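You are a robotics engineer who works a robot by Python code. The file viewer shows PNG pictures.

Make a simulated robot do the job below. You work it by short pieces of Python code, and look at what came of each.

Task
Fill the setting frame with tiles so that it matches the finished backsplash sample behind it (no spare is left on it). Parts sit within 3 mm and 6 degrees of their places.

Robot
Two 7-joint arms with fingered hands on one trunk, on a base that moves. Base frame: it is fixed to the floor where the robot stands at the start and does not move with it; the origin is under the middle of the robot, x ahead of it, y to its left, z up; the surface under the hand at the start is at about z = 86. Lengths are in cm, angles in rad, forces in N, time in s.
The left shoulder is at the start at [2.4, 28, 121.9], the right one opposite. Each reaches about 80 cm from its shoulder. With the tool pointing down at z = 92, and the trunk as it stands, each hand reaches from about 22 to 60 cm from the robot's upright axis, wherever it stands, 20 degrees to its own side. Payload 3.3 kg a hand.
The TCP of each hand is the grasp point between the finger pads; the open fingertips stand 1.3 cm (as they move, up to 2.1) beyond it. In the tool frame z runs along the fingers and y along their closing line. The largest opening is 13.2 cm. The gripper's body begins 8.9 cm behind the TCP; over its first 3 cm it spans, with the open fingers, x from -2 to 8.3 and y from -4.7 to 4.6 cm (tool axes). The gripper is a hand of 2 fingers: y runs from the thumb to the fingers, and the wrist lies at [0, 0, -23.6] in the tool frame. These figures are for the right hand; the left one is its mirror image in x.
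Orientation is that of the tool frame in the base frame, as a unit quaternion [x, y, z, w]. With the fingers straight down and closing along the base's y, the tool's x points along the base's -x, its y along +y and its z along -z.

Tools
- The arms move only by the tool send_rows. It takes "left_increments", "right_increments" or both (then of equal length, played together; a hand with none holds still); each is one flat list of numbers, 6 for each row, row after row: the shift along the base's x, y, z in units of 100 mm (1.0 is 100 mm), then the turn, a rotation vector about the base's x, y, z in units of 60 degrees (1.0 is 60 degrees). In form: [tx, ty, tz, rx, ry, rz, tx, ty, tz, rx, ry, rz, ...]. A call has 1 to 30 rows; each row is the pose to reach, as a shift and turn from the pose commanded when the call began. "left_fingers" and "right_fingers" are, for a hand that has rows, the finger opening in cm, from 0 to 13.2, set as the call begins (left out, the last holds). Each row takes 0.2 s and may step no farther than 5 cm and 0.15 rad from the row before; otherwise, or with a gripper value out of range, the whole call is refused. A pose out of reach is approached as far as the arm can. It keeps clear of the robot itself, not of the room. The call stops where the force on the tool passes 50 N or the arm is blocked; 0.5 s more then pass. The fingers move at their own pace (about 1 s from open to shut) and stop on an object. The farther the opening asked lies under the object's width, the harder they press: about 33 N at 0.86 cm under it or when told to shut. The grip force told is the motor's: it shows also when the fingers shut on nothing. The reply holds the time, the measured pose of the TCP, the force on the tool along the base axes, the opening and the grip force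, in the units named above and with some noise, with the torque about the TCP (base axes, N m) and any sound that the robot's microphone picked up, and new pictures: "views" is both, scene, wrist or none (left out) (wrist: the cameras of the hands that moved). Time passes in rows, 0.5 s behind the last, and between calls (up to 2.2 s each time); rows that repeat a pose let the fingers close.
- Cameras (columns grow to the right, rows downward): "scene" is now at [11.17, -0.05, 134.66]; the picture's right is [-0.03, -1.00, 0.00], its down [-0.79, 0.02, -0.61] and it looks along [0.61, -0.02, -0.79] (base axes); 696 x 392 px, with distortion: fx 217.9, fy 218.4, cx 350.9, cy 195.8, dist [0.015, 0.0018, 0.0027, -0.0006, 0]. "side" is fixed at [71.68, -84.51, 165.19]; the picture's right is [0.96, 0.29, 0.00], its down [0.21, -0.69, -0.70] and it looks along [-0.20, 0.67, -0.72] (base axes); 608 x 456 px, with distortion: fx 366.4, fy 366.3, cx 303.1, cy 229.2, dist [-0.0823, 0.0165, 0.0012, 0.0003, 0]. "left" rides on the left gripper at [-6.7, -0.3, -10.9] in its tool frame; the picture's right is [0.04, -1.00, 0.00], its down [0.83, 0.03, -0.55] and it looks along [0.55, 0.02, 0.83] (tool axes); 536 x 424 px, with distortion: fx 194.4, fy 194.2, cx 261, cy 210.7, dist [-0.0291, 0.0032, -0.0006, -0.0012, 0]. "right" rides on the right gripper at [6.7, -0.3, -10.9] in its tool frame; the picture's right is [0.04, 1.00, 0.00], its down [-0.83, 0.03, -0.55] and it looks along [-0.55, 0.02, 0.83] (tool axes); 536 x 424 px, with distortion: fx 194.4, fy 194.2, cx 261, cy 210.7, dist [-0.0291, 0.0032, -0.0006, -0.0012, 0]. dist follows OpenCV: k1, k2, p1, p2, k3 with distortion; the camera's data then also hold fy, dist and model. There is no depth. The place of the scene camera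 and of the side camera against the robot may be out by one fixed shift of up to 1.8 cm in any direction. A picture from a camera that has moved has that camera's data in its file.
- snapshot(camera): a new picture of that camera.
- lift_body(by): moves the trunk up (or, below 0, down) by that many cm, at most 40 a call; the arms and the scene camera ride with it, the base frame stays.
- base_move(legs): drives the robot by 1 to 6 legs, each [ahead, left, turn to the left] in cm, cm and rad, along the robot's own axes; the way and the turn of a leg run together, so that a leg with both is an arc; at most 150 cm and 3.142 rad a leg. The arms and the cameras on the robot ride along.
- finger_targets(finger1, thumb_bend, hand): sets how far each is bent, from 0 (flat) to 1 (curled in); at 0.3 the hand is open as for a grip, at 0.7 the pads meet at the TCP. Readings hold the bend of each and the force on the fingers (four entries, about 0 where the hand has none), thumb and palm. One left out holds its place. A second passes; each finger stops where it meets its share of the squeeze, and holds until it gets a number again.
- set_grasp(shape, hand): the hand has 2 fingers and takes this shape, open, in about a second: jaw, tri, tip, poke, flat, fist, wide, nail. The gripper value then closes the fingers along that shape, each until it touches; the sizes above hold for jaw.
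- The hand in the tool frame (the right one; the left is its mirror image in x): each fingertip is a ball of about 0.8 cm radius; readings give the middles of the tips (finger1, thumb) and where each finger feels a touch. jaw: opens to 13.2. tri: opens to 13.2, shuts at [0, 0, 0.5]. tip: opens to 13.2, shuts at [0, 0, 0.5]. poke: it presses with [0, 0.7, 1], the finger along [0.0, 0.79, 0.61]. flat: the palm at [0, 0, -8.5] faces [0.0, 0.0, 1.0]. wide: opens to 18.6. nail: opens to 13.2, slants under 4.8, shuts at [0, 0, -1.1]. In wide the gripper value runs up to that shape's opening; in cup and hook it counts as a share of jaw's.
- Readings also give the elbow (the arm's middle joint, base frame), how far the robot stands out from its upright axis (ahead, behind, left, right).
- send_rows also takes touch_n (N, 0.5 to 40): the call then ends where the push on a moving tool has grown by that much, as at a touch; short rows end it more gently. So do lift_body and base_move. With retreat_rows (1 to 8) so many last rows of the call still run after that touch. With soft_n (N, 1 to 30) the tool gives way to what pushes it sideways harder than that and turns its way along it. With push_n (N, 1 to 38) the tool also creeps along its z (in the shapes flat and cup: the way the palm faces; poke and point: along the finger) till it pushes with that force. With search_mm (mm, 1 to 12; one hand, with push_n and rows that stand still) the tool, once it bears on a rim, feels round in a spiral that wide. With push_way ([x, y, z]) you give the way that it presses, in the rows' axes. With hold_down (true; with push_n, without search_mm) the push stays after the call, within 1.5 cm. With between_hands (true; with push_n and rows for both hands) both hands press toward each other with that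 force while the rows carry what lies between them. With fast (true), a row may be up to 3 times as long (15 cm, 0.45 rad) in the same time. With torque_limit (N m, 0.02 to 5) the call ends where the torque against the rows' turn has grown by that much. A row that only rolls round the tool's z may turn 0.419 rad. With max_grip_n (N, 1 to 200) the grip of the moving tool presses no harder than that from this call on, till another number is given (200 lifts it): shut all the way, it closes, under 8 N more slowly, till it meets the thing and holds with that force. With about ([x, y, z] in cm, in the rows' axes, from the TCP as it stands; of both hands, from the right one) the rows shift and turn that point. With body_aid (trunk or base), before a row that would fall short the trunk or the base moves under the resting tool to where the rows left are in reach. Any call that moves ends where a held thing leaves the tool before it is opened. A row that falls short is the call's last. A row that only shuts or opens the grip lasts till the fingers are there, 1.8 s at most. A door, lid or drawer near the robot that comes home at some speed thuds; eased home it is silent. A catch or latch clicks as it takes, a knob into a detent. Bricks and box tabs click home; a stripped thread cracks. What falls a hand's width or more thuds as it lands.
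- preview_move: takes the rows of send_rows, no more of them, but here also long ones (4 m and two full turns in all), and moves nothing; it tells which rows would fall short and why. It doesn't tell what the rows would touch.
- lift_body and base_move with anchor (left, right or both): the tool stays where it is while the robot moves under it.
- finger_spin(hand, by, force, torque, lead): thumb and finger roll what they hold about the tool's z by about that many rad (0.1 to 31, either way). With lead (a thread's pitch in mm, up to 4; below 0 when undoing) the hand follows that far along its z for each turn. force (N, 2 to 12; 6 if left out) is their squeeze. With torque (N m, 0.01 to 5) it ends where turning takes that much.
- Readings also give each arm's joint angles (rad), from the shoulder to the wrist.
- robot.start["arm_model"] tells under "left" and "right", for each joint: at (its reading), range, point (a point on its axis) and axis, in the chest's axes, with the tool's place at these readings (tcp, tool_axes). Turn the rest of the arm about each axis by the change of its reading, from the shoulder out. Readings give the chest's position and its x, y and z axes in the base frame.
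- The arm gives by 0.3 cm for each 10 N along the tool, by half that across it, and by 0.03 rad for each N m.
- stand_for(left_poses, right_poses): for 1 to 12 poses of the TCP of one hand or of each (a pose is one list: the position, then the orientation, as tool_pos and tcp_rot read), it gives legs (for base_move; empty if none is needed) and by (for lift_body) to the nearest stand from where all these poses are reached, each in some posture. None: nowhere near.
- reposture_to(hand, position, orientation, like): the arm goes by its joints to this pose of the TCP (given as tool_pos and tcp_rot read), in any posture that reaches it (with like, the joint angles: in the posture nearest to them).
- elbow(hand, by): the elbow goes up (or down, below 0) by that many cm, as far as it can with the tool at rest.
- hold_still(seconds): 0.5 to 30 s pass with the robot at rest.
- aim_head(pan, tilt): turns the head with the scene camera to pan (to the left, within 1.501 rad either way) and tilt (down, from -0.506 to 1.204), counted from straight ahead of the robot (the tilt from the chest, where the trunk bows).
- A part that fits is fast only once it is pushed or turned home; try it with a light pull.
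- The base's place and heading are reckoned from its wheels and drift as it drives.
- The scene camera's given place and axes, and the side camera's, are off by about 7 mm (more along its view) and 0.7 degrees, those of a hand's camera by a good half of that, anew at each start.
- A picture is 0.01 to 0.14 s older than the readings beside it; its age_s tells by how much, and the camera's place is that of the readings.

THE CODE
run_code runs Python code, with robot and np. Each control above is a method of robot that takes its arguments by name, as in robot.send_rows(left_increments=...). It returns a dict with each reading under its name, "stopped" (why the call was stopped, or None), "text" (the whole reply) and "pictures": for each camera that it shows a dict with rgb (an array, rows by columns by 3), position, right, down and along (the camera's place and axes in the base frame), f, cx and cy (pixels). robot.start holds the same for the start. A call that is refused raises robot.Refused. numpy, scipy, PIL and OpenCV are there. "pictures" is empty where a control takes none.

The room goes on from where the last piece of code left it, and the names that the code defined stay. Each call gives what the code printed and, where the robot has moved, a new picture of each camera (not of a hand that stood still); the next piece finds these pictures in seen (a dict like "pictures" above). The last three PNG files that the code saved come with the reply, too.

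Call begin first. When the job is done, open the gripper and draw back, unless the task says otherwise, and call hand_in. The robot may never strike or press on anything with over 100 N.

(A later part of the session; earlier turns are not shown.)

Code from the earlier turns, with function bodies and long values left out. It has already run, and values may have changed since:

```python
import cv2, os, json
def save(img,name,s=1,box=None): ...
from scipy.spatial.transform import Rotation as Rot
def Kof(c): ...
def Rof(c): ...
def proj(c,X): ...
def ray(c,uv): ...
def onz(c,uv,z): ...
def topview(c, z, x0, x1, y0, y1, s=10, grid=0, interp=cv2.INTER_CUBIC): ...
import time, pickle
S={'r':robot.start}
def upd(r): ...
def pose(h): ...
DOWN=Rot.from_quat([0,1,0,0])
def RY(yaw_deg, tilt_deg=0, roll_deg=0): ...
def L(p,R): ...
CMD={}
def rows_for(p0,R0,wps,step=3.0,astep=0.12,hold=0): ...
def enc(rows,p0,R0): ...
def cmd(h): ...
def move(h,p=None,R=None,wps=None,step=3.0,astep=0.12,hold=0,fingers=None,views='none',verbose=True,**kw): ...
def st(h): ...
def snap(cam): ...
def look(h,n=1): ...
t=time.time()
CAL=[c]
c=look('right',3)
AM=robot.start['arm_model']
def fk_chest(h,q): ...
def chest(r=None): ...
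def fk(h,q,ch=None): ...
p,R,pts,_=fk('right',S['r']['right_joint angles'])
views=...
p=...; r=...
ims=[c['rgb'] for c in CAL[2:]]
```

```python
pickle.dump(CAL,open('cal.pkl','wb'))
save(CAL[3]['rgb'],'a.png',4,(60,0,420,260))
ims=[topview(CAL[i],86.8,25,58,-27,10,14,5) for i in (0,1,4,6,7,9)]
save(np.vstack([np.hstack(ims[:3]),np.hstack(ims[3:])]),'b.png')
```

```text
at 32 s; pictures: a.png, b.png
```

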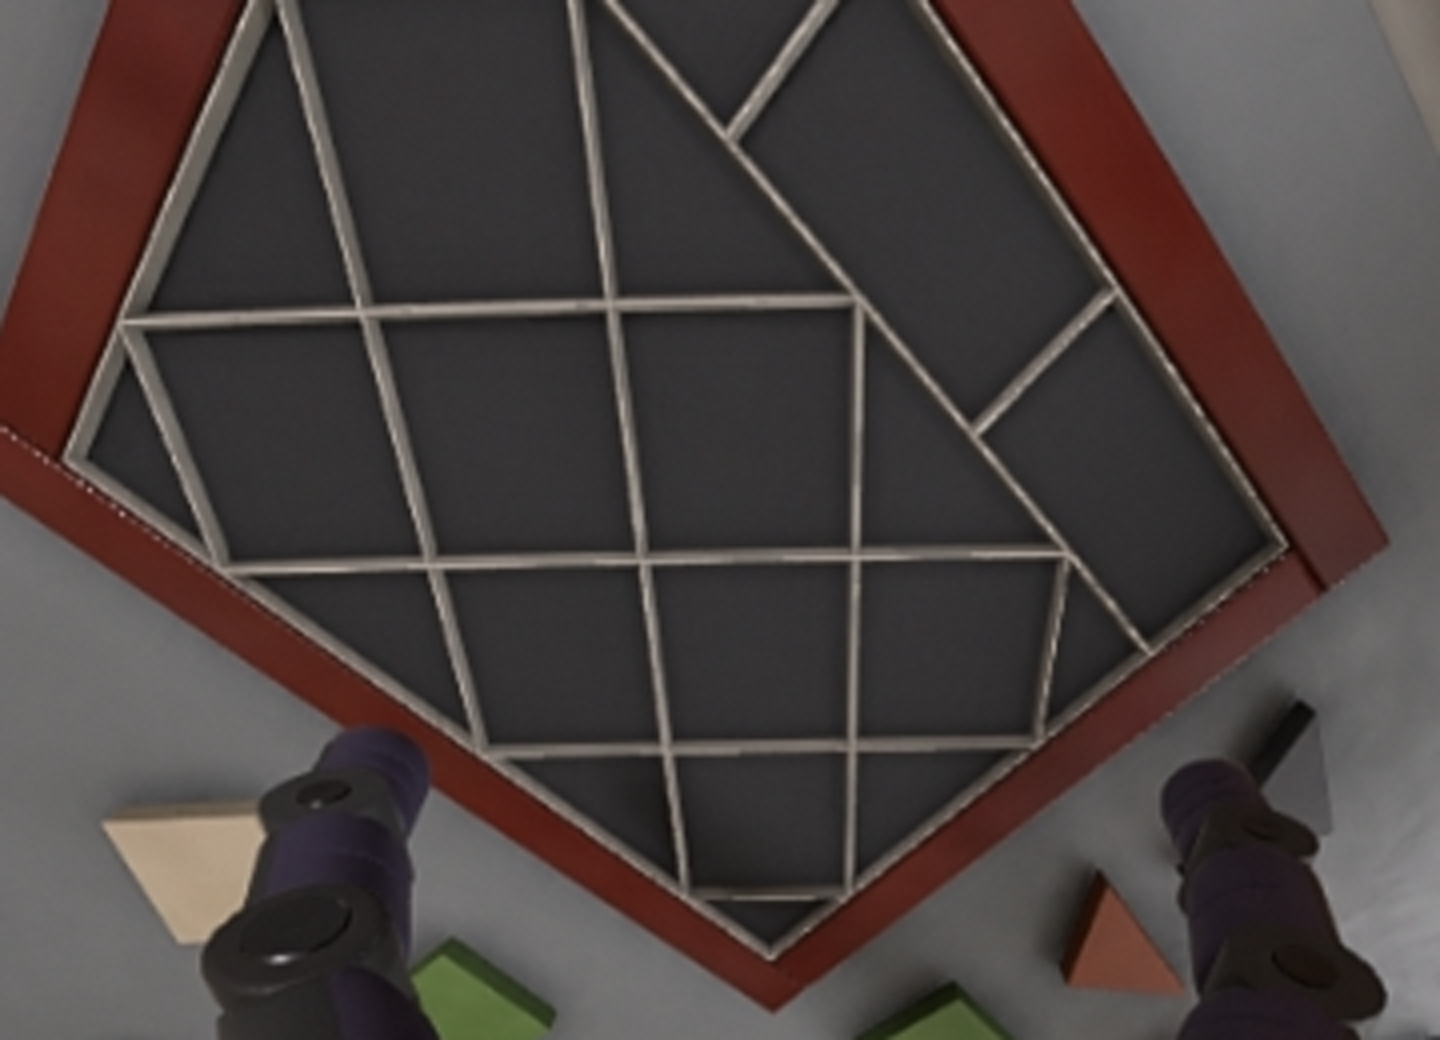

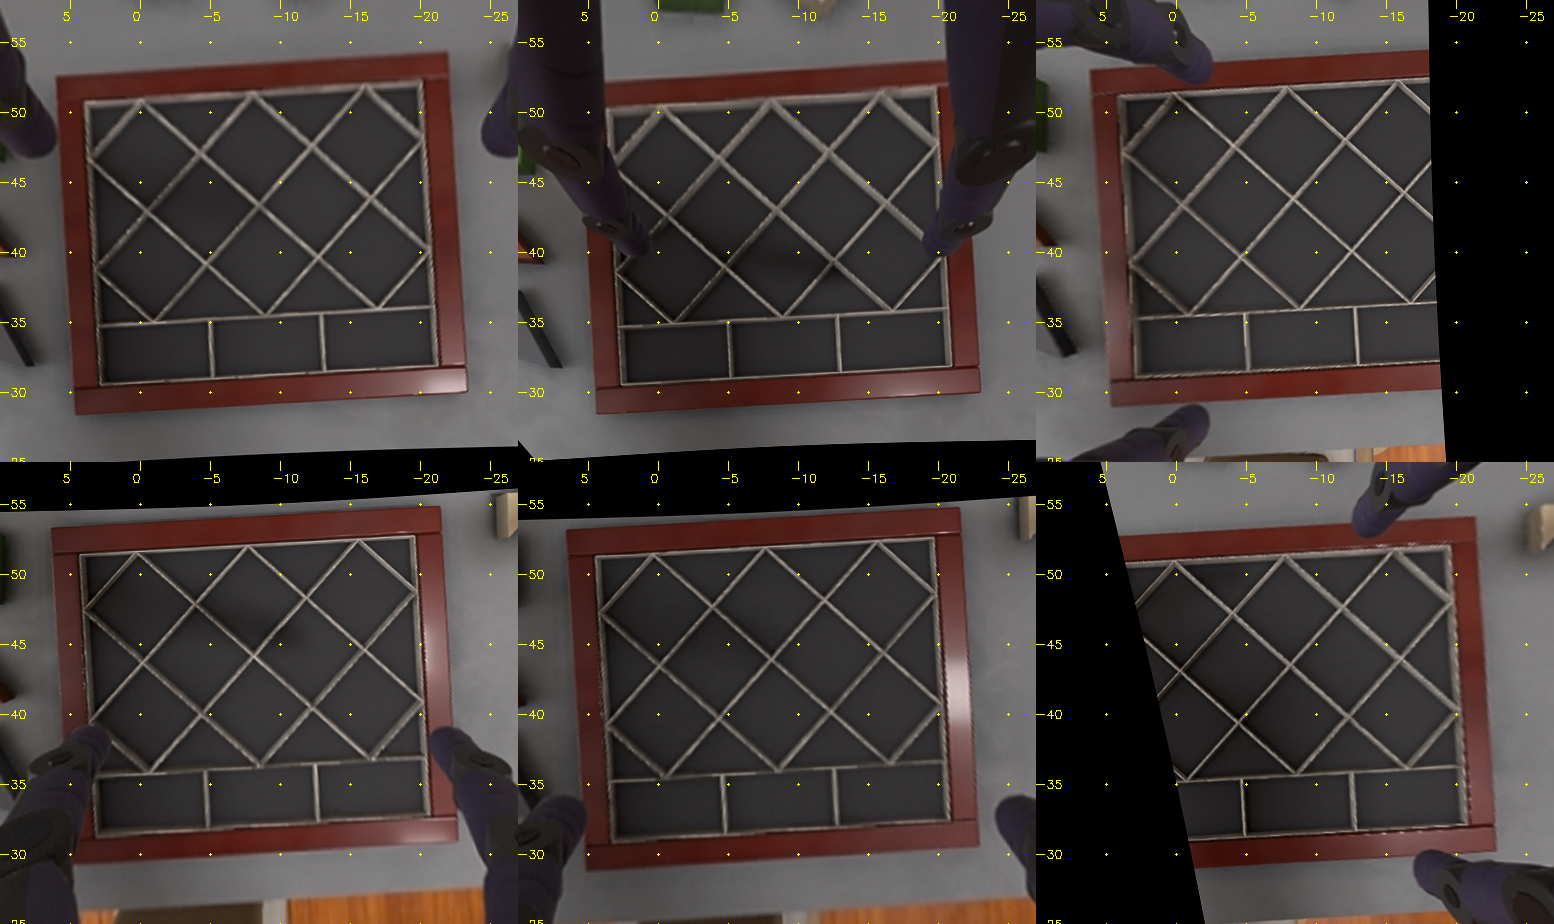

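```python
from scipy.optimize import least_squares
from scipy.ndimage import map_coordinates, gaussian_filter
# frame coords: a ahead (+x), b left (+y); origin at the middle of the diamond field
def ribs(D,B,outer=False):
    h=D/2; segs=[]
    nodes=[(i,j) for i in range(-2,3) for j in range(-3,4) if (i+j)%2==0]
    for (i,j) in nodes:
        for dj in(-1,1):
            if (i+1,j+dj) in nodes: segs.append(((i*h,j*h),((i+1)*h,(j+dj)*h)))
    for j0,j1 in [(-3,-2),(-2,-1),(-1,0),(0,1),(1,2),(2,3)]: segs.append(((-D,j0*h),(-D,j1*h)))
    for j in(-1,1): segs.append(((-D,j*h),(-D-B,j*h)))
    if outer:
        c=[(D,1.5*D),(D,-1.5*D),(-D-B,-1.5*D),(-D-B,1.5*D)]
        for k in range(4): segs.append((c[k],c[(k+1)%4]))
    return np.array(segs,float)
def f2w(F,ab,z):
    ab=np.asarray(ab,float); c,s=np.cos(F[2]),np.sin(F[2])
    x=F[0]+c*ab[...,0]-s*ab[...,1]; y=F[1]+s*ab[...,0]+c*ab[...,1]
    return np.stack([x,y,np.broadcast_to(z,x.shape)],-1)
def corr(c,e):
    # e: shift (cam axes, cm), turn (cam axes, rad)
    d=dict(c); R=Rof(c); d['position']=np.asarray(c['position'])+np.asarray(e[:3])@R
    u,_,vt=np.linalg.svd(R); R=u@vt
    R2=(R.T@Rot.from_rotvec(e[3:6]).as_matrix()).T
    d['right'],d['down'],d['along']=R2
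    if len(e)>6:
        d['f']=c['f']*(1+e[6]); d['fy']=c['fy']*(1+e[6]); d['cx']=c['cx']+e[7]; d['cy']=c['cy']+e[8]
    return d
FM=np.zeros((424,536),np.uint8)
cv2.fillPoly(FM,[np.array([[135,175],[175,175],[172,240],[205,330],[320,330],[352,240],[345,183],[385,183],[412,240],[405,335],[480,424],[40,424],[112,335],[105,235]])],1)
def ribmeas(c,F,D,B,z,rng=6,mask=FM):
    g=c['rgb'].astype(float)[...,1]
    out=[]
    for k,(a,b) in enumerate(ribs(D,B)):
        for t in (0.3,0.4,0.5,0.6,0.7):
            X=f2w(F,np.array([a+(b-a)*t,a+(b-a)*(t+0.01)]),z); uv=proj(c,X)
            u=uv[0]
            if not(10<u[0]<526 and 10<u[1]<414) or mask[int(u[1]),int(u[0])]: continue
            d=uv[1]-uv[0]; d/=np.linalg.norm(d); n=np.array([-d[1],d[0]])
            s=np.arange(-rng-4,rng+4.01,0.25)
            pr=np.mean([map_coordinates(g,[u[1]+s*n[1]+o*d[1],u[0]+s*n[0]+o*d[0]],order=1,mode='nearest') for o in(-1,0,1)],0)
            w=np.abs(s)<=rng; i=np.argmax(np.where(w,pr,0)); bg=np.percentile(pr,25)
            if pr[i]-bg<30: continue
            th=bg+0.35*(pr[i]-bg)
            i0=i
            while i0>0 and pr[i0]>th: i0-=1
            i1=i
            while i1<len(s)-1 and pr[i1]>th: i1+=1
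            if i0==0 or i1==len(s)-1: continue
            s0=s[i0]+.25*(th-pr[i0])/(pr[i0+1]-pr[i0]); s1=s[i1]-.25*(th-pr[i1])/(pr[i1-1]-pr[i1])
            out.append((k,t,*(u+n*(s0+s1)/2),*n,s1-s0))
    return np.array(out)
def ribres(c,F,D,B,z,m):
    sg=ribs(D,B)[m[:,0].astype(int)]; ab=sg[:,0]+(sg[:,1]-sg[:,0])*m[:,1:2]
    return ((proj(c,f2w(F,ab,z))-m[:,2:4])*m[:,4:6]).sum(1)
par=np.r_[43.5,-8.4,np.radians(3.3),7.9,4.2,86.6,np.zeros(6)]
for it,rng in enumerate([9,6,4,3]):
    MS=[ribmeas(corr(c,par[6:]),par[:3],par[3],par[4],par[5],rng) for c in CAL]
    fun=lambda p:np.concatenate([ribres(corr(c,p[6:]),p[:3],p[3],p[4],p[5],m) for c,m in zip(CAL,MS)])
    s=least_squares(fun,par,loss='soft_l1',f_scale=0.7); par=s.x
    print(par.round(4),np.degrees(par[2]).round(2),np.degrees(par[9:]).round(2),[len(m) for m in MS],np.sqrt(np.mean(s.fun**2)))
for c,m in zip(CAL,MS):
    s=least_squares(lambda p:ribres(corr(c,par[6:]),p[:3],par[3],par[4],p[3],m),np.r_[par[:3],par[5]],loss='soft_l1',f_scale=0.5)
    print((s.x-np.r_[par[:3],par[5]]).round(3),np.sqrt(np.mean(s.fun**2)).round(2))
```

```text
[ 4.38022e+01 -8.21840e+00  6.41000e-02  8.34810e+00 -8.53000e-02
  8.65000e+01 -9.83000e-02  3.78700e-01 -8.73800e-01 -4.50000e-03
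  1.07000e-02 -2.00000e-03] 3.67 [-0.26  0.61 -0.12] [160, 153, 140, 145, 141, 155, 147, 156, 155, 143] 0.9199907824014645
[ 4.38081e+01 -8.21210e+00  6.39000e-02  8.36380e+00  9.35830e+00
  8.64665e+01 -1.15000e-01  3.51000e-01 -8.84100e-01 -5.30000e-03
  1.13000e-02 -1.90000e-03] 3.66 [-0.3   0.65 -0.11] [150, 150, 157, 145, 137, 140, 145, 143, 145, 142] 0.6181665499634293
[ 4.38061e+01 -8.21620e+00  6.42000e-02  8.35780e+00 -1.11860e+00
  8.64827e+01 -1.06500e-01  3.71200e-01 -8.82200e-01 -4.70000e-03
  1.10000e-02 -1.90000e-03] 3.68 [-0.27  0.63 -0.11] [154, 144, 150, 140, 134, 146, 145, 144, 144, 136] 0.43961548651686255
[ 4.380640e+01 -8.216000e+00  6.400000e-02  8.358900e+00  2.918659e+02
  8.648080e+01 -1.063000e-01  3.717000e-01 -8.833000e-01 -4.700000e-03
  1.100000e-02 -1.800000e-03] 3.67 [-0.27  0.63 -0.1 ] [150, 140, 150, 138, 131, 140, 141, 143, 140, 132] 0.44208172519548233
[-0.013 -0.009  0.001 -0.067] 0.1
[ 0.006 -0.019 -0.002 -0.017] 0.2
[ 0.03   0.012  0.002 -0.138] 0.34
[ 0.01  -0.039  0.001  0.001] 0.18
[ 0.023  0.043 -0.001  0.061] 0.18
[-0.051 -0.022  0.     0.186] 0.25
[ 0.091  0.02  -0.001  0.054] 0.26
[-0.03  -0.005  0.002  0.016] 0.17
[-0.013  0.016 -0.002 -0.019] 0.22
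[ 0.034 -0.029 -0.002 -0.043] 0.22
at 32 s; pictures: none, as the robot has not moved
```

```python
par[4]=4.3
MS=[ribmeas(corr(c,par[6:]),par[:3],par[3],par[4],par[5],4) for c in CAL]
p0=np.r_[par,0,0,0]
fun=lambda p:np.r_[np.concatenate([ribres(corr(c,p[6:]),p[:3],p[3],4.3,p[5],m) for c,m in zip(CAL,MS)]),p[4]-4.3]
s=least_squares(fun,p0,loss='soft_l1',f_scale=0.7); print(s.x.round(4),np.sqrt(np.mean(s.fun**2)))
# free pose for each view: true camera pose against the frame
def fullpose(c,F,D,B,z,m,e0):
    s=least_squares(lambda e:ribres(corr(c,e),F,D,B,z,m),e0,loss='soft_l1',f_scale=0.5); return s
for c,m in zip(CAL,MS):
    s=fullpose(c,par[:3],par[3],4.3,par[5],m,par[6:])
    c1=corr(c,par[6:]); c2=corr(c,s.x)
    print('dpos',(c2['position']-c1['position']).round(2),'drot',np.degrees(Rot.from_matrix(Rof(c2).T@Rof(c1)).as_rotvec()).round(2),np.sqrt(np.mean(s.fun**2)).round(2),'cam',c['position'])
# camera pose against the tool as reported
for c in CAL:
    p=np.array(c['read']['right_tool_pos']); R=Rot.from_quat(c['read']['right_tcp_rot'])
    print(R.inv().apply(c['position']-p).round(2),R.inv().apply(c['along']).round(4),R.inv().apply(c['right']).round(4))
```

```text
[ 4.38031e+01 -8.22090e+00  6.38000e-02  8.35050e+00  4.30000e+00
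  8.64300e+01 -1.24100e-01  3.49600e-01 -9.43200e-01 -3.30000e-03
  9.10000e-03 -1.80000e-03  6.80000e-03 -5.33700e-01 -1.40100e-01] 0.42386339533961254
dpos [-0.06  0.04  0.04] drot [-0.03 -0.13 -0.08] 0.1 cam [ 33.03  -9.52 114.92]
dpos [-0.08  0.03 -0.05] drot [-0.06 -0.24  0.07] 0.17 cam [ 30.9   -9.37 104.74]
dpos [-0.13  0.11  0.07] drot [-0.27 -0.33 -0.16] 0.28 cam [ 33.55  -9.42 103.72]
dpos [0.12 0.18 0.05] drot [-0.31  0.34 -0.11] 0.14 cam [ 36.99  -9.21 107.9 ]
dpos [-0.09  0.04 -0.04] drot [-0.19 -0.16 -0.01] 0.17 cam [ 40.91 -12.83 107.96]
dpos [-0.15  0.03 -0.12] drot [-0.03 -0.49 -0.06] 0.23 cam [ 47.55 -13.74 108.07]
dpos [-0.24 -0.04 -0.01] drot [ 0.06 -0.36  0.02] 0.23 cam [ 49.44  -8.8  107.88]
dpos [-0.24  0.    0.03] drot [-0.01 -0.52 -0.12] 0.14 cam [ 47.41  -8.97 113.79]
dpos [-0.14  0.07 -0.05] drot [-0.21 -0.38  0.05] 0.2 cam [ 36.58  -6.64 107.83]
dpos [-0.13 -0.02  0.03] drot [ 0.1  -0.22  0.09] 0.21 cam [ 39.13  -4.6  107.7 ]
[  6.92  -0.36 -10.93] [-0.5525  0.022   0.8333] [0.0419 0.9991 0.0015]
[  6.86  -0.29 -10.77] [-0.5524  0.0208  0.8334] [0.04   0.9991 0.0017]
[  6.85  -0.25 -10.82] [-0.5534  0.0245  0.8325] [ 0.0411  0.9991 -0.0021]
[  6.95  -0.08 -10.93] [-0.5536  0.0229  0.8326] [4.150e-02 9.992e-01 1.000e-04]
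[  6.74  -0.08 -10.86] [-0.5518  0.0236  0.8336] [ 4.140e-02  9.992e-01 -9.000e-04]
[  6.53  -0.07 -10.86] [-0.553   0.0228  0.8328] [ 4.000e-02  9.992e-01 -9.000e-04]
[  6.76  -0.19 -10.94] [-0.552   0.0252  0.8335] [ 0.0404  0.9992 -0.0035]
[  6.48  -0.17 -10.84] [-0.5529  0.0233  0.833 ] [ 0.0421  0.9991 -0.    ]
[  6.62  -0.46 -10.67] [-0.5524  0.0238  0.8332] [ 0.0402  0.9992 -0.0019]
[  6.56  -0.4  -10.68] [-0.5544  0.0203  0.832 ] [0.039  0.9993 0.0017]
at 32 s; pictures: none, as the robot has not moved
```

```python
MP=np.array([6.7,-0.3,-10.9]); 
MR=np.mean([Rot.from_quat(c['read']['right_tcp_rot']).inv().apply(Rof(c)) for c in CAL],0)
def from_tool(c,p,R):
    d=dict(c); d['position']=p+R.apply(MP); d['right'],d['down'],d['along']=R.apply(MR); return d
alts={'cam':CAL,
 'tool':[from_tool(c,np.array(c['read']['right_tool_pos']),Rot.from_quat(c['read']['right_tcp_rot'])) for c in CAL],
 'fk':[from_tool(c,fk('right',c['read']['right_joint angles'],chest(c['read']))[0],Rot.from_matrix(fk('right',c['read']['right_joint angles'],chest(c['read']))[1])) for c in CAL]}
for k,CC in alts.items():
    fun=lambda p:np.r_[np.concatenate([ribres(corr(c,p[6:]),p[:3],p[3],4.3,p[5],m) for c,m in zip(CC,MS)]),p[4]-4.3]
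    s=least_squares(fun,par,loss='soft_l1',f_scale=0.7); print(k,s.x.round(3),np.sqrt(np.mean(s.fun**2)))
cm=[[40,-9,104],[38,-9,94],[44,-9,96],[42,-4,97],[41,-6,97],[43,-9,97],[43,-9,97],[41,-9,103],[42,-11,97],[41,-11,97]]
for c,a,b,q in zip(CAL,alts['tool'],alts['fk'],cm):
    print((a['position']-c['position']).round(2),(b['position']-c['position']).round(2),(np.array(c['read']['right_tool_pos'])-q).round(2),c['read']['chest position'],c['read']['chest axes'][0])
```

```text
cam [ 4.3805e+01 -8.2160e+00  6.4000e-02  8.3560e+00  4.3000e+00  8.6485e+01
 -1.0300e-01  3.7200e-01 -8.8100e-01 -5.0000e-03  1.1000e-02 -2.0000e-03] 0.43498738292118455
tool [ 4.3946e+01 -8.1700e+00  4.7000e-02  8.2390e+00  4.3000e+00  8.6685e+01
  2.0300e-01  3.8700e-01 -6.4700e-01 -3.0000e-03 -4.0000e-03  9.0000e-03] 0.5461184538499345
fk [ 4.3716e+01 -8.3540e+00  6.2000e-02  8.2320e+00  4.3000e+00  8.6876e+01
  3.2000e-02  4.6300e-01 -5.9600e-01 -1.0000e-03  9.0000e-03 -2.0000e-03] 0.44319856532603774
[ 0.22  0.06 -0.03] [-0.17 -0.24  0.31] [-0.07 -0.18 -0.02] [0.81, 0.12, 121.83] [0.9997, 0.0, -0.0232]
[ 0.16 -0.01  0.13] [-0.11 -0.25  0.26] [-0.26 -0.1  -0.04] [0.92, 0.02, 121.87] [0.9997, 0.0, -0.0231]
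[ 0.11 -0.05  0.13] [-0.22 -0.29  0.35] [-0.31 -0.19 -0.1 ] [0.91, 0.02, 121.92] [0.9997, 0.0, -0.023]
[ 0.34  0.02 -0.03] [-0.04 -0.24  0.2 ] [-0.14 -0.21 -0.01] [0.92, 0.06, 121.92] [0.9997, 0.0, -0.0231]
[0.22 0.04 0.04] [-0.07 -0.29  0.17] [-0.18 -0.1   0.09] [0.92, 0.05, 121.85] [0.9997, 0.0, -0.0232]
[0.29 0.04 0.04] [-0.01 -0.11  0.07] [-0.14 -0.18  0.22] [0.94, 0.18, 121.8] [0.9997, 0.0, -0.0234]
[-0.06  0.11 -0.04] [-0.18 -0.08  0.21] [-0.32 -0.03 -0.06] [0.94, 0.18, 121.82] [0.9997, 0.0, -0.0233]
[0.22 0.13 0.06] [-0.06 -0.08  0.23] [-0.07 -0.2  -0.05] [0.93, 0.18, 121.82] [0.9997, 0.0, -0.0232]
[0.06 0.17 0.23] [-0.21 -0.16  0.38] [-0.4  -0.04  0.19] [0.83, 0.12, 121.74] [0.9997, 0.0, -0.0237]
[0.08 0.16 0.22] [-0.17 -0.03  0.33] [-0.3  -0.03  0.05] [0.93, 0.15, 121.75] [0.9997, 0.0, -0.0235]
at 32 s; pictures: none, as the robot has not moved
```

```python
r=move('right',[40,-7,100],RY(0),hold=2); st('right')
ims=[]; FT={}
for sh in ['jaw','tip','nail']:
    upd(robot.set_grasp(shape=sh,hand='right'))
    for w in [6.5,5.4,3.5,2.0]:
        r=move('right',hold=5,fingers=w)
        print(sh,w,r['right_gripper_width'],r['right_fingertips'],r['right_bend'],r['right_tool_pos'])
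        c=look('right'); FT[sh,w]=c
        if w!=6.5: ims.append(cv2.resize(c['rgb'][140:350,130:400],None,fx=2,fy=2,interpolation=cv2.INTER_CUBIC))
g=np.vstack([np.hstack(ims[i*3:i*3+3]) for i in range(3)])
save((255*(g/255.)**0.6).astype(np.uint8),'a.png')
```

```text
right t 34.6 p [ 39.84  -7.11 100.01] ypr [ 0.   0.1 -0. ] F [0.2, -0.1, 0.3] w 13.18 gf 0.2 q [2.147, -0.035, -2.073, 1.517, -1.075, 0.581, 1.555]
jaw 6.5 6.49 [[-0.06, 3.98, 0.5], [0.01, -4.05, 0.53]] [0.5, 0.5] [39.83, -7.12, 100.01]
jaw 5.4 5.39 [[0.01, 3.5, 0.49], [0.04, -3.5, 0.51]] [0.54, 0.54] [39.83, -7.12, 100.01]
jaw 3.5 3.5 [[0.0, 2.44, 0.53], [-0.06, -2.59, 0.45]] [0.6, 0.59] [39.83, -7.12, 100.01]
jaw 2.0 2.07 [[0.02, 1.79, 0.48], [-0.05, -1.88, 0.51]] [0.64, 0.64] [39.83, -7.12, 100.01]
tip 6.5 6.54 [[-0.02, 4.01, 0.44], [0.0, -4.14, 0.47]] [0.5, 0.5] [39.83, -7.12, 100.01]
tip 5.4 5.43 [[0.08, 3.56, 0.5], [-0.04, -3.57, 0.48]] [0.54, 0.54] [39.83, -7.12, 100.01]
tip 3.5 3.51 [[-0.06, 2.44, 0.47], [0.06, -2.56, 0.5]] [0.6, 0.6] [39.83, -7.12, 100.01]
tip 2.0 2.09 [[-0.05, 1.73, 0.51], [-0.05, -1.82, 0.45]] [0.64, 0.64] [39.83, -7.12, 100.01]
nail 6.5 6.54 [[0.01, 4.02, 0.13], [0.03, -4.12, -0.06]] [0.51, 0.43] [39.83, -7.12, 100.01]
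nail 5.4 5.39 [[-0.05, 3.48, -0.65], [-0.09, -3.63, -0.67]] [0.56, 0.4] [39.83, -7.12, 100.01]
nail 3.5 3.28 [[-0.02, 2.42, -0.97], [-0.02, -2.72, -1.09]] [0.64, 0.47] [39.83, -7.12, 100.01]
nail 2.0 1.92 [[-0.01, 1.81, -1.09], [-0.05, -1.92, -1.09]] [0.7, 0.53] [39.83, -7.12, 100.01]
at 63 s; pictures: scene, right, side, a.png
```

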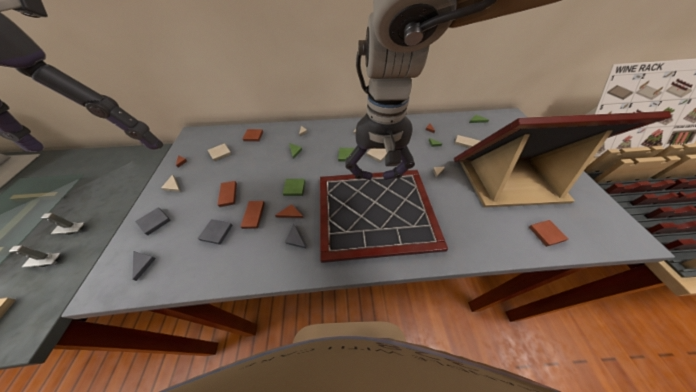

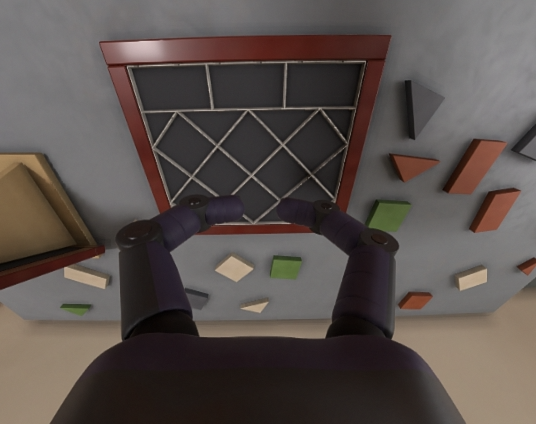

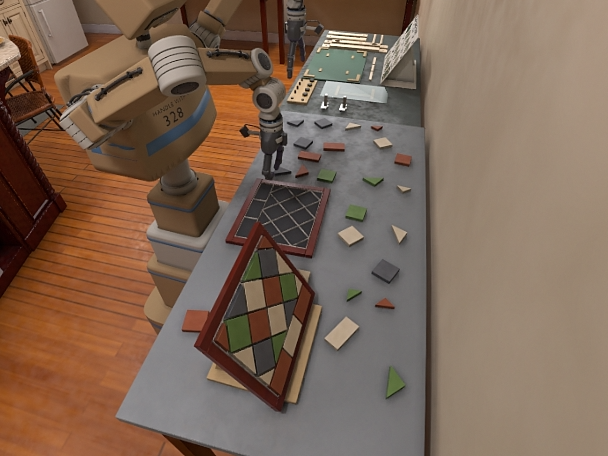

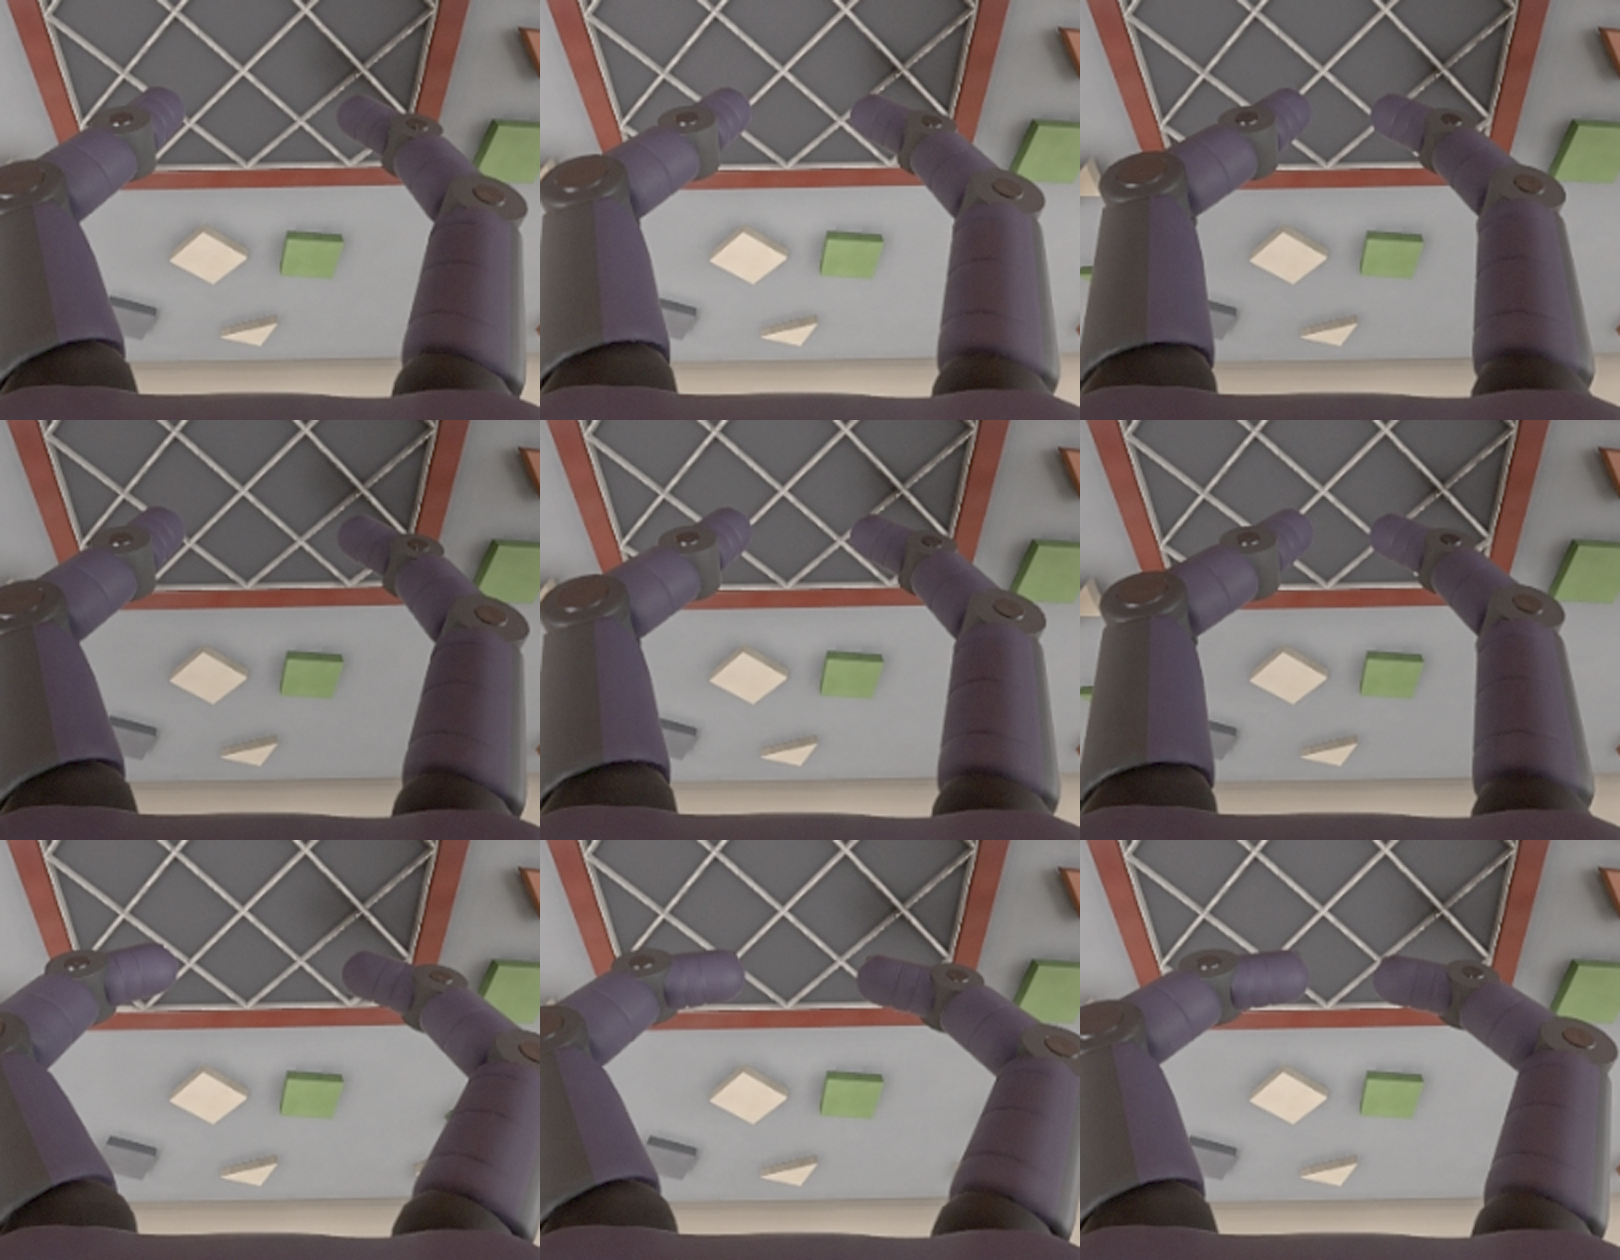

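```python
upd(robot.set_grasp(shape='jaw',hand='right'))
move('right',hold=4,fingers=0.5)
F0=np.array([43.8,-8.25,0.0635]); D=8.3; B=4.3
def touch(h,dz=3.0,n=2.0,step=0.12):
    p,R=cmd(h)
    r=move(h,p-[0,0,dz],R,step=step,touch_n=n,verbose=False)
    return r
def probe(xy,yaw,z0=90.0):
    move('right',[xy[0],xy[1],92],RY(yaw)); move('right',[xy[0],xy[1],z0],RY(yaw),hold=1)
    r=touch('right')
    c=look('right')
    pf=fk('right',r['right_joint angles'])[0]
    print(r['stopped'],r['right_tool_pos'],r['right_force'],r['right_fingertips'],'fk',pf.round(2),'cam',c['position'])
    p,R=pose('right'); move('right',[p[0],p[1],92],RY(yaw))
    return c
xy=f2w(F0,[-D/2,0],0)[:2]
c1=probe(xy,3.6)
print(S['r']['text'])
save(c1['rgb'],'a.png',2.5,(0,0,536,340))
```

```text
stopped in row 24 (right hand): the force on the tool changed by as much as was asked; the commanded pose now lies on the row's line, as far along as the tool got [39.48, -8.7, 87.35] [-0.1, 0.3, 0.7] [[0.04, 1.0, 0.53], [0.08, -1.09, 0.35]] fk [39.14 -8.95 87.62] cam [32.58 -9.49 98.25]
time: 75.4
left_tool_pos: [34.42, 32.55, 115.05]
left_tcp_rot: [-0.001, 1.0, 0.0, -0.002]
left_force: [-0.8, -0.2, -0.2]
left_ft_torque: [-0.02, 0.01, 0.0]
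left_gripper_width: 13.21
left_finger_force: 0.0
left_shape: jaw
left_bend: [0.3, 0.3]
left_finger forces: [0.0, 0.1, 0.0, 0.0, 0.0, 0.0]
left_fingertips: [[-0.09, 7.48, 0.53], [0.0, -7.5, 0.5]]
left_joint angles: [2.683, 0.628, -2.251, 1.836, -1.459, 0.81, -2.19]
left_elbow: [15.46, 43.3, 143.25]
right_tool_pos: [39.35, -8.71, 92.1]
right_tcp_rot: [-0.033, 0.999, 0.002, -0.001]
right_force: [-0.1, 0.0, -0.3]
right_ft_torque: [-0.04, 0.0, 0.01]
right_gripper_width: 0.6
right_finger_force: 0.1
right_shape: jaw
right_bend: [0.69, 0.68]
right_finger forces: [0.0, 0.0, 0.0, 0.1, 0.1, 0.0]
right_fingertips: [[0.04, 1.0, 0.53], [0.08, -1.09, 0.35]]
right_joint angles: [1.972, 0.002, -2.142, 1.583, -0.991, 0.372, 1.518]
right_elbow: [30.1, -25.43, 131.48]
right joints allow a turn about the tool's z of: [1.571, -4.712]
trunk travel left (down, up): [-50.2, 25.9]
robot x, y, heading: [0.08, -0.04, 0.001]
stands out: [43.5, 28.0, 51.0, 34.2]
chest position: [0.79, 0.06, 121.99]
chest axes: [[0.9997, 0.0, -0.0229], [0.0, 1.0, -0.0012], [0.0229, 0.0012, 0.9997]]
head pan, tilt: [-0.03, 0.908]
at 75 s; pictures: scene, right, side, a.png
```

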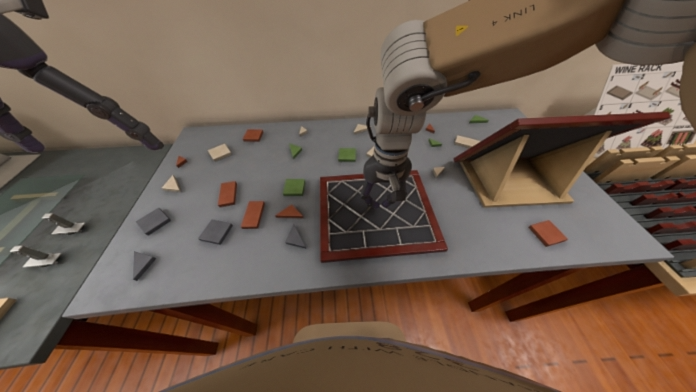

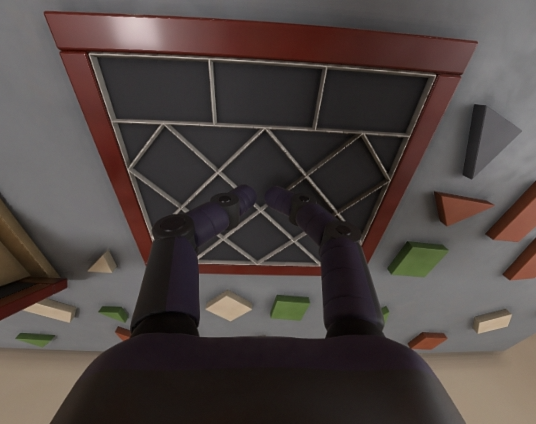

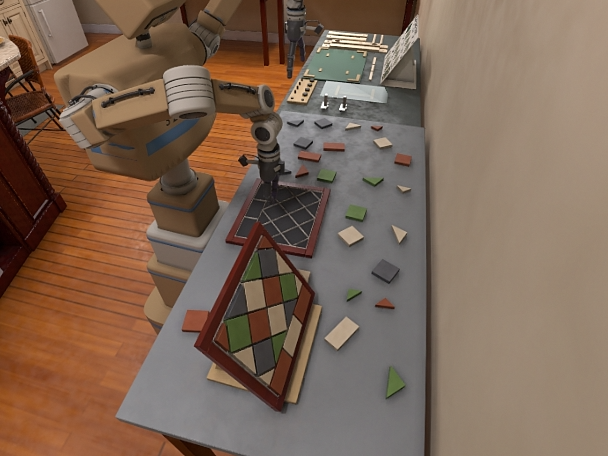

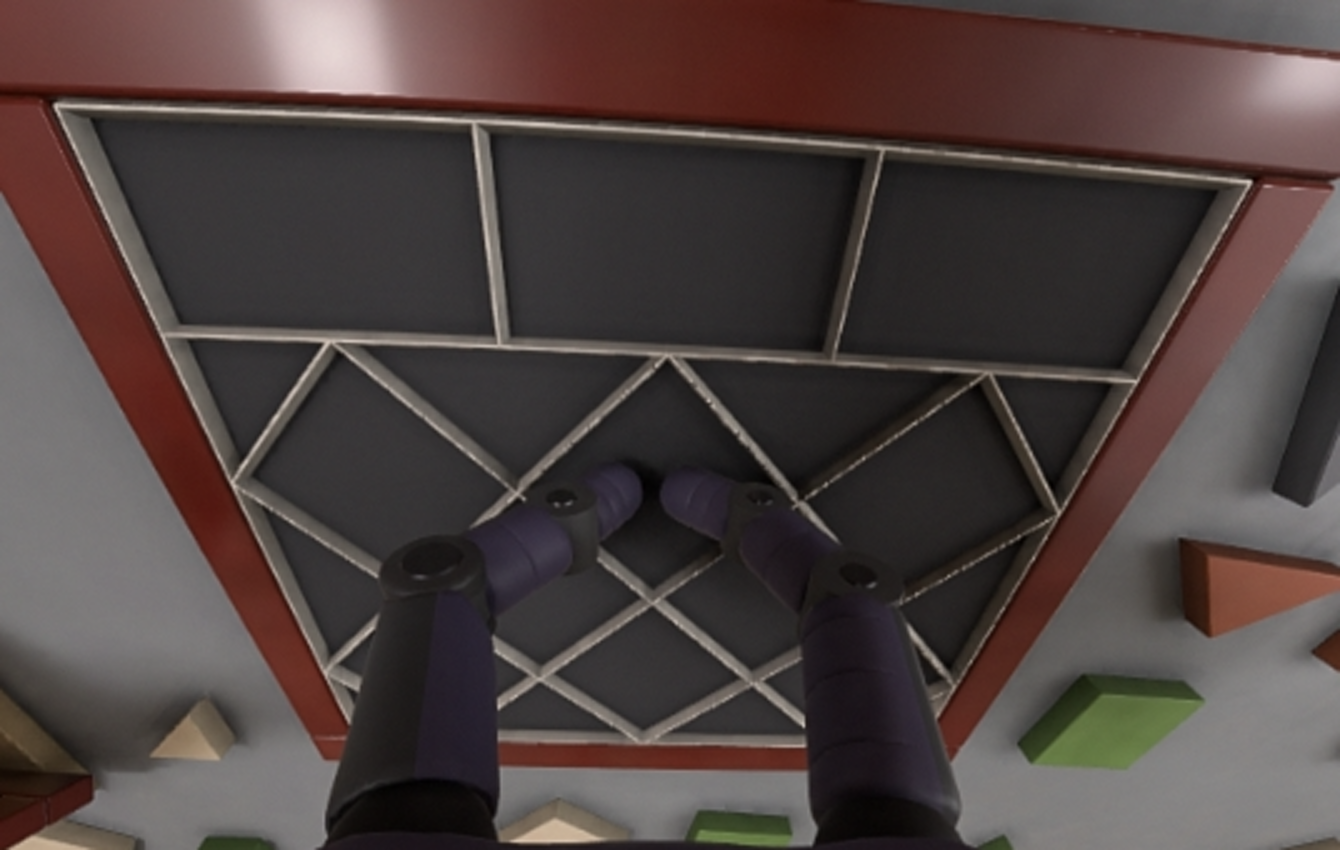

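```python
c2=probe(f2w(F0,[-D-B-1.1,0],0)[:2],3.6)
c3=probe([42.5,7.8],93.6)
move('right',[42.5,7.8,93],RY(0))
r=move('right',[46,10,93],RY(0),hold=1); st('right')
c4=look('right')
par0=par.copy()
save(topview(corr(c4,par[6:]),86.8,28,62,-5,40,25,5),'a.png')
```

```text
stopped in row 20 (right hand): the force on the tool changed by as much as was asked; the commanded pose now lies on the row's line, as far along as the tool got [30.06, -9.1, 87.99] [-0.1, 0.5, 0.5] [[0.04, 1.0, 0.53], [0.08, -1.09, 0.35]] fk [29.66 -9.3  88.02] cam [23.21 -9.79 98.69]
  ! right stopped: None err [-4.84 -6.59 -0.17] 0.614
  ! right stopped: None err [-4.76 -6.52  1.85] 0.605
None [37.7, 1.43, 88.76] [-0.5, -0.6, 0.1] [[0.04, 1.0, 0.53], [0.08, -1.09, 0.35]] fk [37.45  1.18 89.02] cam [34.38 -4.5  99.61]
  ! right stopped: None err [-4.68 -6.19 -1.02] 1.619
  ! right stopped: None err [-8.2  -8.39 -1.04] 1.619
right t 93.9 p [37.8   1.61 91.96] ypr [92.8  0.4  0.2] F [0.0, -0.6, 0.9] w 0.65 gf 0.0 q [1.826, -0.291, -1.922, 1.201, -1.248, 0.363, -0.106]
at 94 s; pictures: scene, right, side, a.png
```

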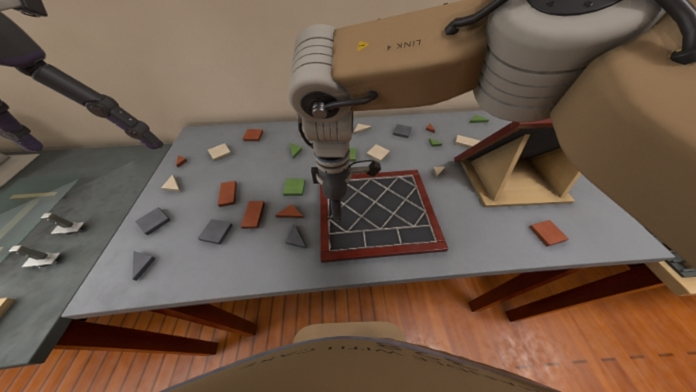

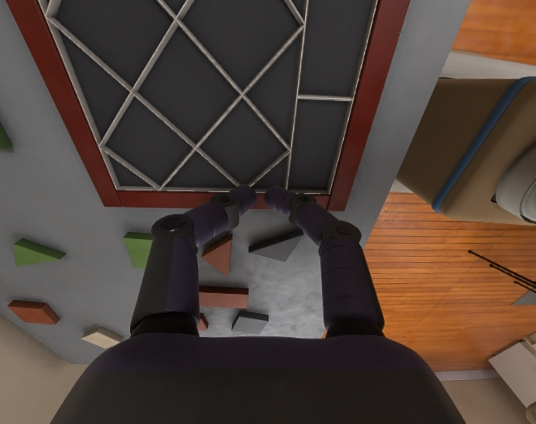

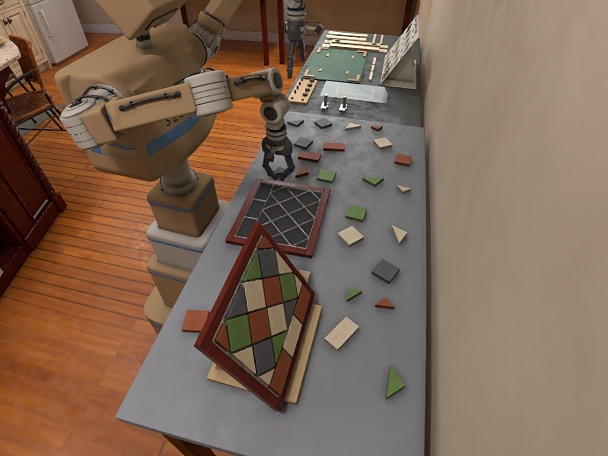

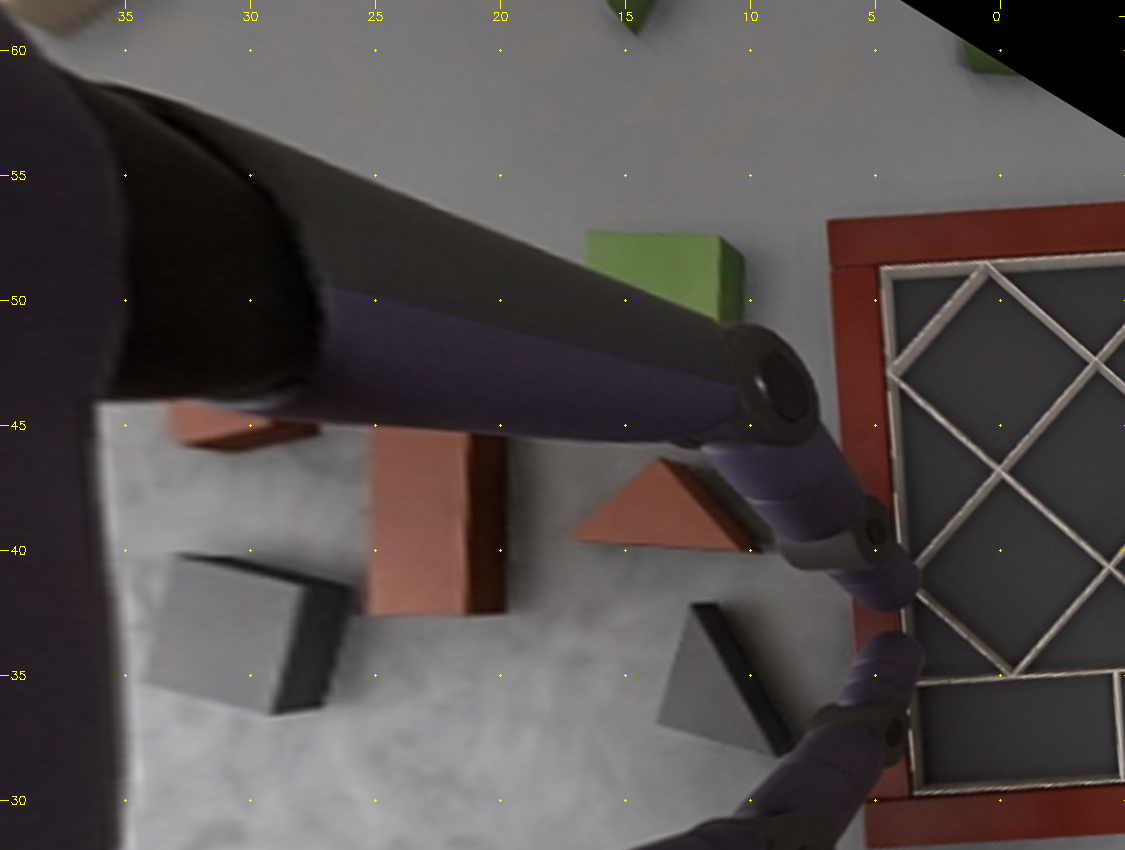

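```python
print(S['r']['text'])
class Short(Exception): pass
def mv(h,*a,**k):
    r=move(h,*a,**k)
    if h not in CMD: raise Short(r['text'][:600])
    return r
def preview(h,wps,step=3.0,astep=0.12):
    p0,R0=cmd(h); rows=rows_for(p0,R0,wps,step,astep)
    if len(rows)>30:
        idx=np.linspace(0,len(rows)-1,30).round().astype(int); rows=[rows[i] for i in idx]
    return robot.preview_move(**{h+'_increments':enc(rows,p0,R0)})
r=preview('right',[([46,10,93],RY(90))]); print(r)
```

```text
time: 93.9
left_tool_pos: [34.42, 32.54, 115.06]
left_tcp_rot: [-0.001, 1.0, 0.0, -0.002]
left_force: [0.5, -0.2, 0.3]
left_ft_torque: [-0.01, -0.01, 0.02]
left_gripper_width: 13.21
left_finger_force: 0.1
left_shape: jaw
left_bend: [0.3, 0.3]
left_finger forces: [0.0, 0.0, 0.0, 0.0, 0.0, 0.0]
left_fingertips: [[-0.09, 7.48, 0.53], [0.0, -7.5, 0.5]]
left_joint angles: [2.683, 0.625, -2.244, 1.831, -1.468, 0.812, -2.196]
left_elbow: [15.28, 43.18, 143.19]
right_tool_pos: [37.8, 1.61, 91.96]
right_tcp_rot: [0.724, -0.69, -0.004, 0.001]
right_force: [0.0, -0.6, 0.9]
right_ft_torque: [0.0, -0.02, -0.02]
right_gripper_width: 0.65
right_finger_force: 0.0
right_shape: jaw
right_bend: [0.69, 0.68]
right_finger forces: [0.0, 0.0, 0.1, 0.1, 0.0, 0.0]
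right_fingertips: [[0.04, 1.0, 0.53], [0.08, -1.09, 0.35]]
right_joint angles: [1.826, -0.291, -1.922, 1.201, -1.248, 0.363, -0.106]
right_elbow: [28.89, -17.02, 127.43]
right hand out of reach, approached as far as the arm can: row 1 (row 1: the arm would meet the robot's body; short by 0.8 cm and 0.122 rad)
right joints allow a turn about the tool's z of: [3.142, 0.0]
trunk travel left (down, up): [-50.1, 26.0]
robot x, y, heading: [0.08, -0.04, 0.001]
stands out: [43.5, 28.0, 51.0, 34.3]
chest position: [0.81, 0.28, 121.89]
chest axes: [[0.9997, 0.0, -0.0233], [0.0, 1.0, -0.0017], [0.0233, 0.0017, 0.9997]]
head pan, tilt: [-0.03, 0.908]
{'stopped': None, 'text': "right hand would fall short: row 1, 2, 3, 4 (row 1: the arm would meet the robot's body; short by 2.9 cm and 0.017 rad; no clear posture reaches the last pose from here; it does with the base 14.1 cm ahead and 14.1 to the left; it does with the tool turned by [0.524, 0.0, 0.0] rad about the base axes; with body_aid the robot looks for a place from which the rows are in reach)\nright fingertips at the last pose, as now bent (base frame): [[44.9, 9.9, 92.5], [47.0, 9.9, 92.7]]", 'right hand would fall short': "row 1, 2, 3, 4 (row 1: the arm would meet the robot's body; short by 2.9 cm and 0.017 rad; no clear posture reaches the last pose from here; it does with the base 14.1 cm ahead and 14.1 to the left; it does with the tool turned by [0.524, 0.0, 0.0] rad about the base axes; with body_aid the robot looks for a place from which the rows are in reach)", 'right fingertips at the last pose, as now bent (base frame)': [[44.9, 9.9, 92.5], [47.0, 9.9, 92.7]], 'pictures': {}}
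at 94 s; pictures: scene, side
```

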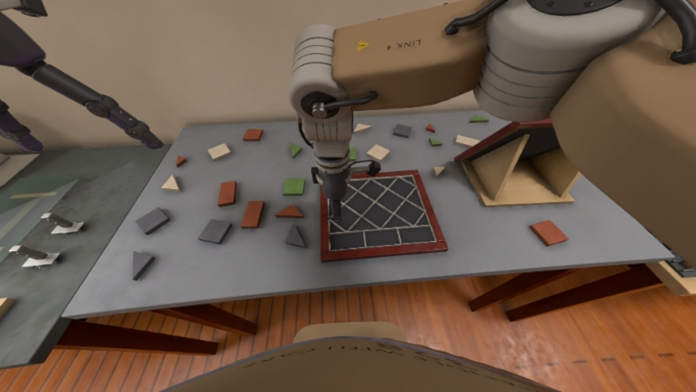

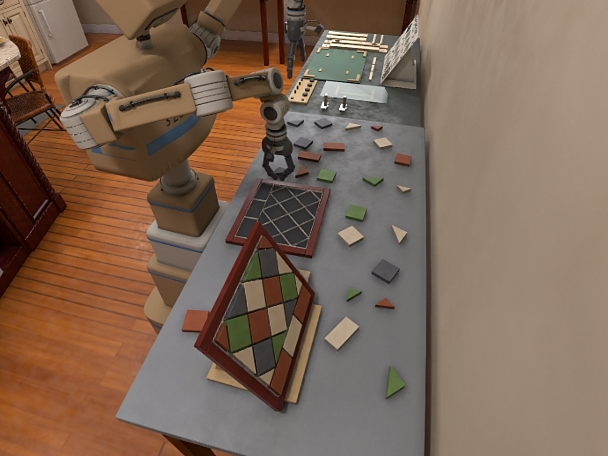

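```python
mv('right',[36,-6,98],RY(60)); mv('right',[36,-16,112],RY(0),hold=1); st('right')
ims=[]
for pan,tilt in [(1.45,0.9),(0.7,0.7),(-0.7,0.7),(-1.45,0.9)]:
    r=upd(robot.aim_head(pan=pan,tilt=tilt)); ims.append(r['pictures']['scene'])
HV=ims
save(np.vstack([np.hstack([ims[0]['rgb'],ims[1]['rgb']]),np.hstack([ims[2]['rgb'],ims[3]['rgb']])]),'a.png')
r=upd(robot.aim_head(pan=0,tilt=0.9))
```

```text
right t 97.7 p [ 35.95 -16.17 111.91] ypr [ 0.1 -0.  -0.3] F [-0.1, -0.4, -0.1] w 0.65 gf 0.0 q [2.485, 0.264, -2.032, 1.78, -1.21, 0.796, 1.459]
at 107 s; pictures: scene, right, side, a.png
```

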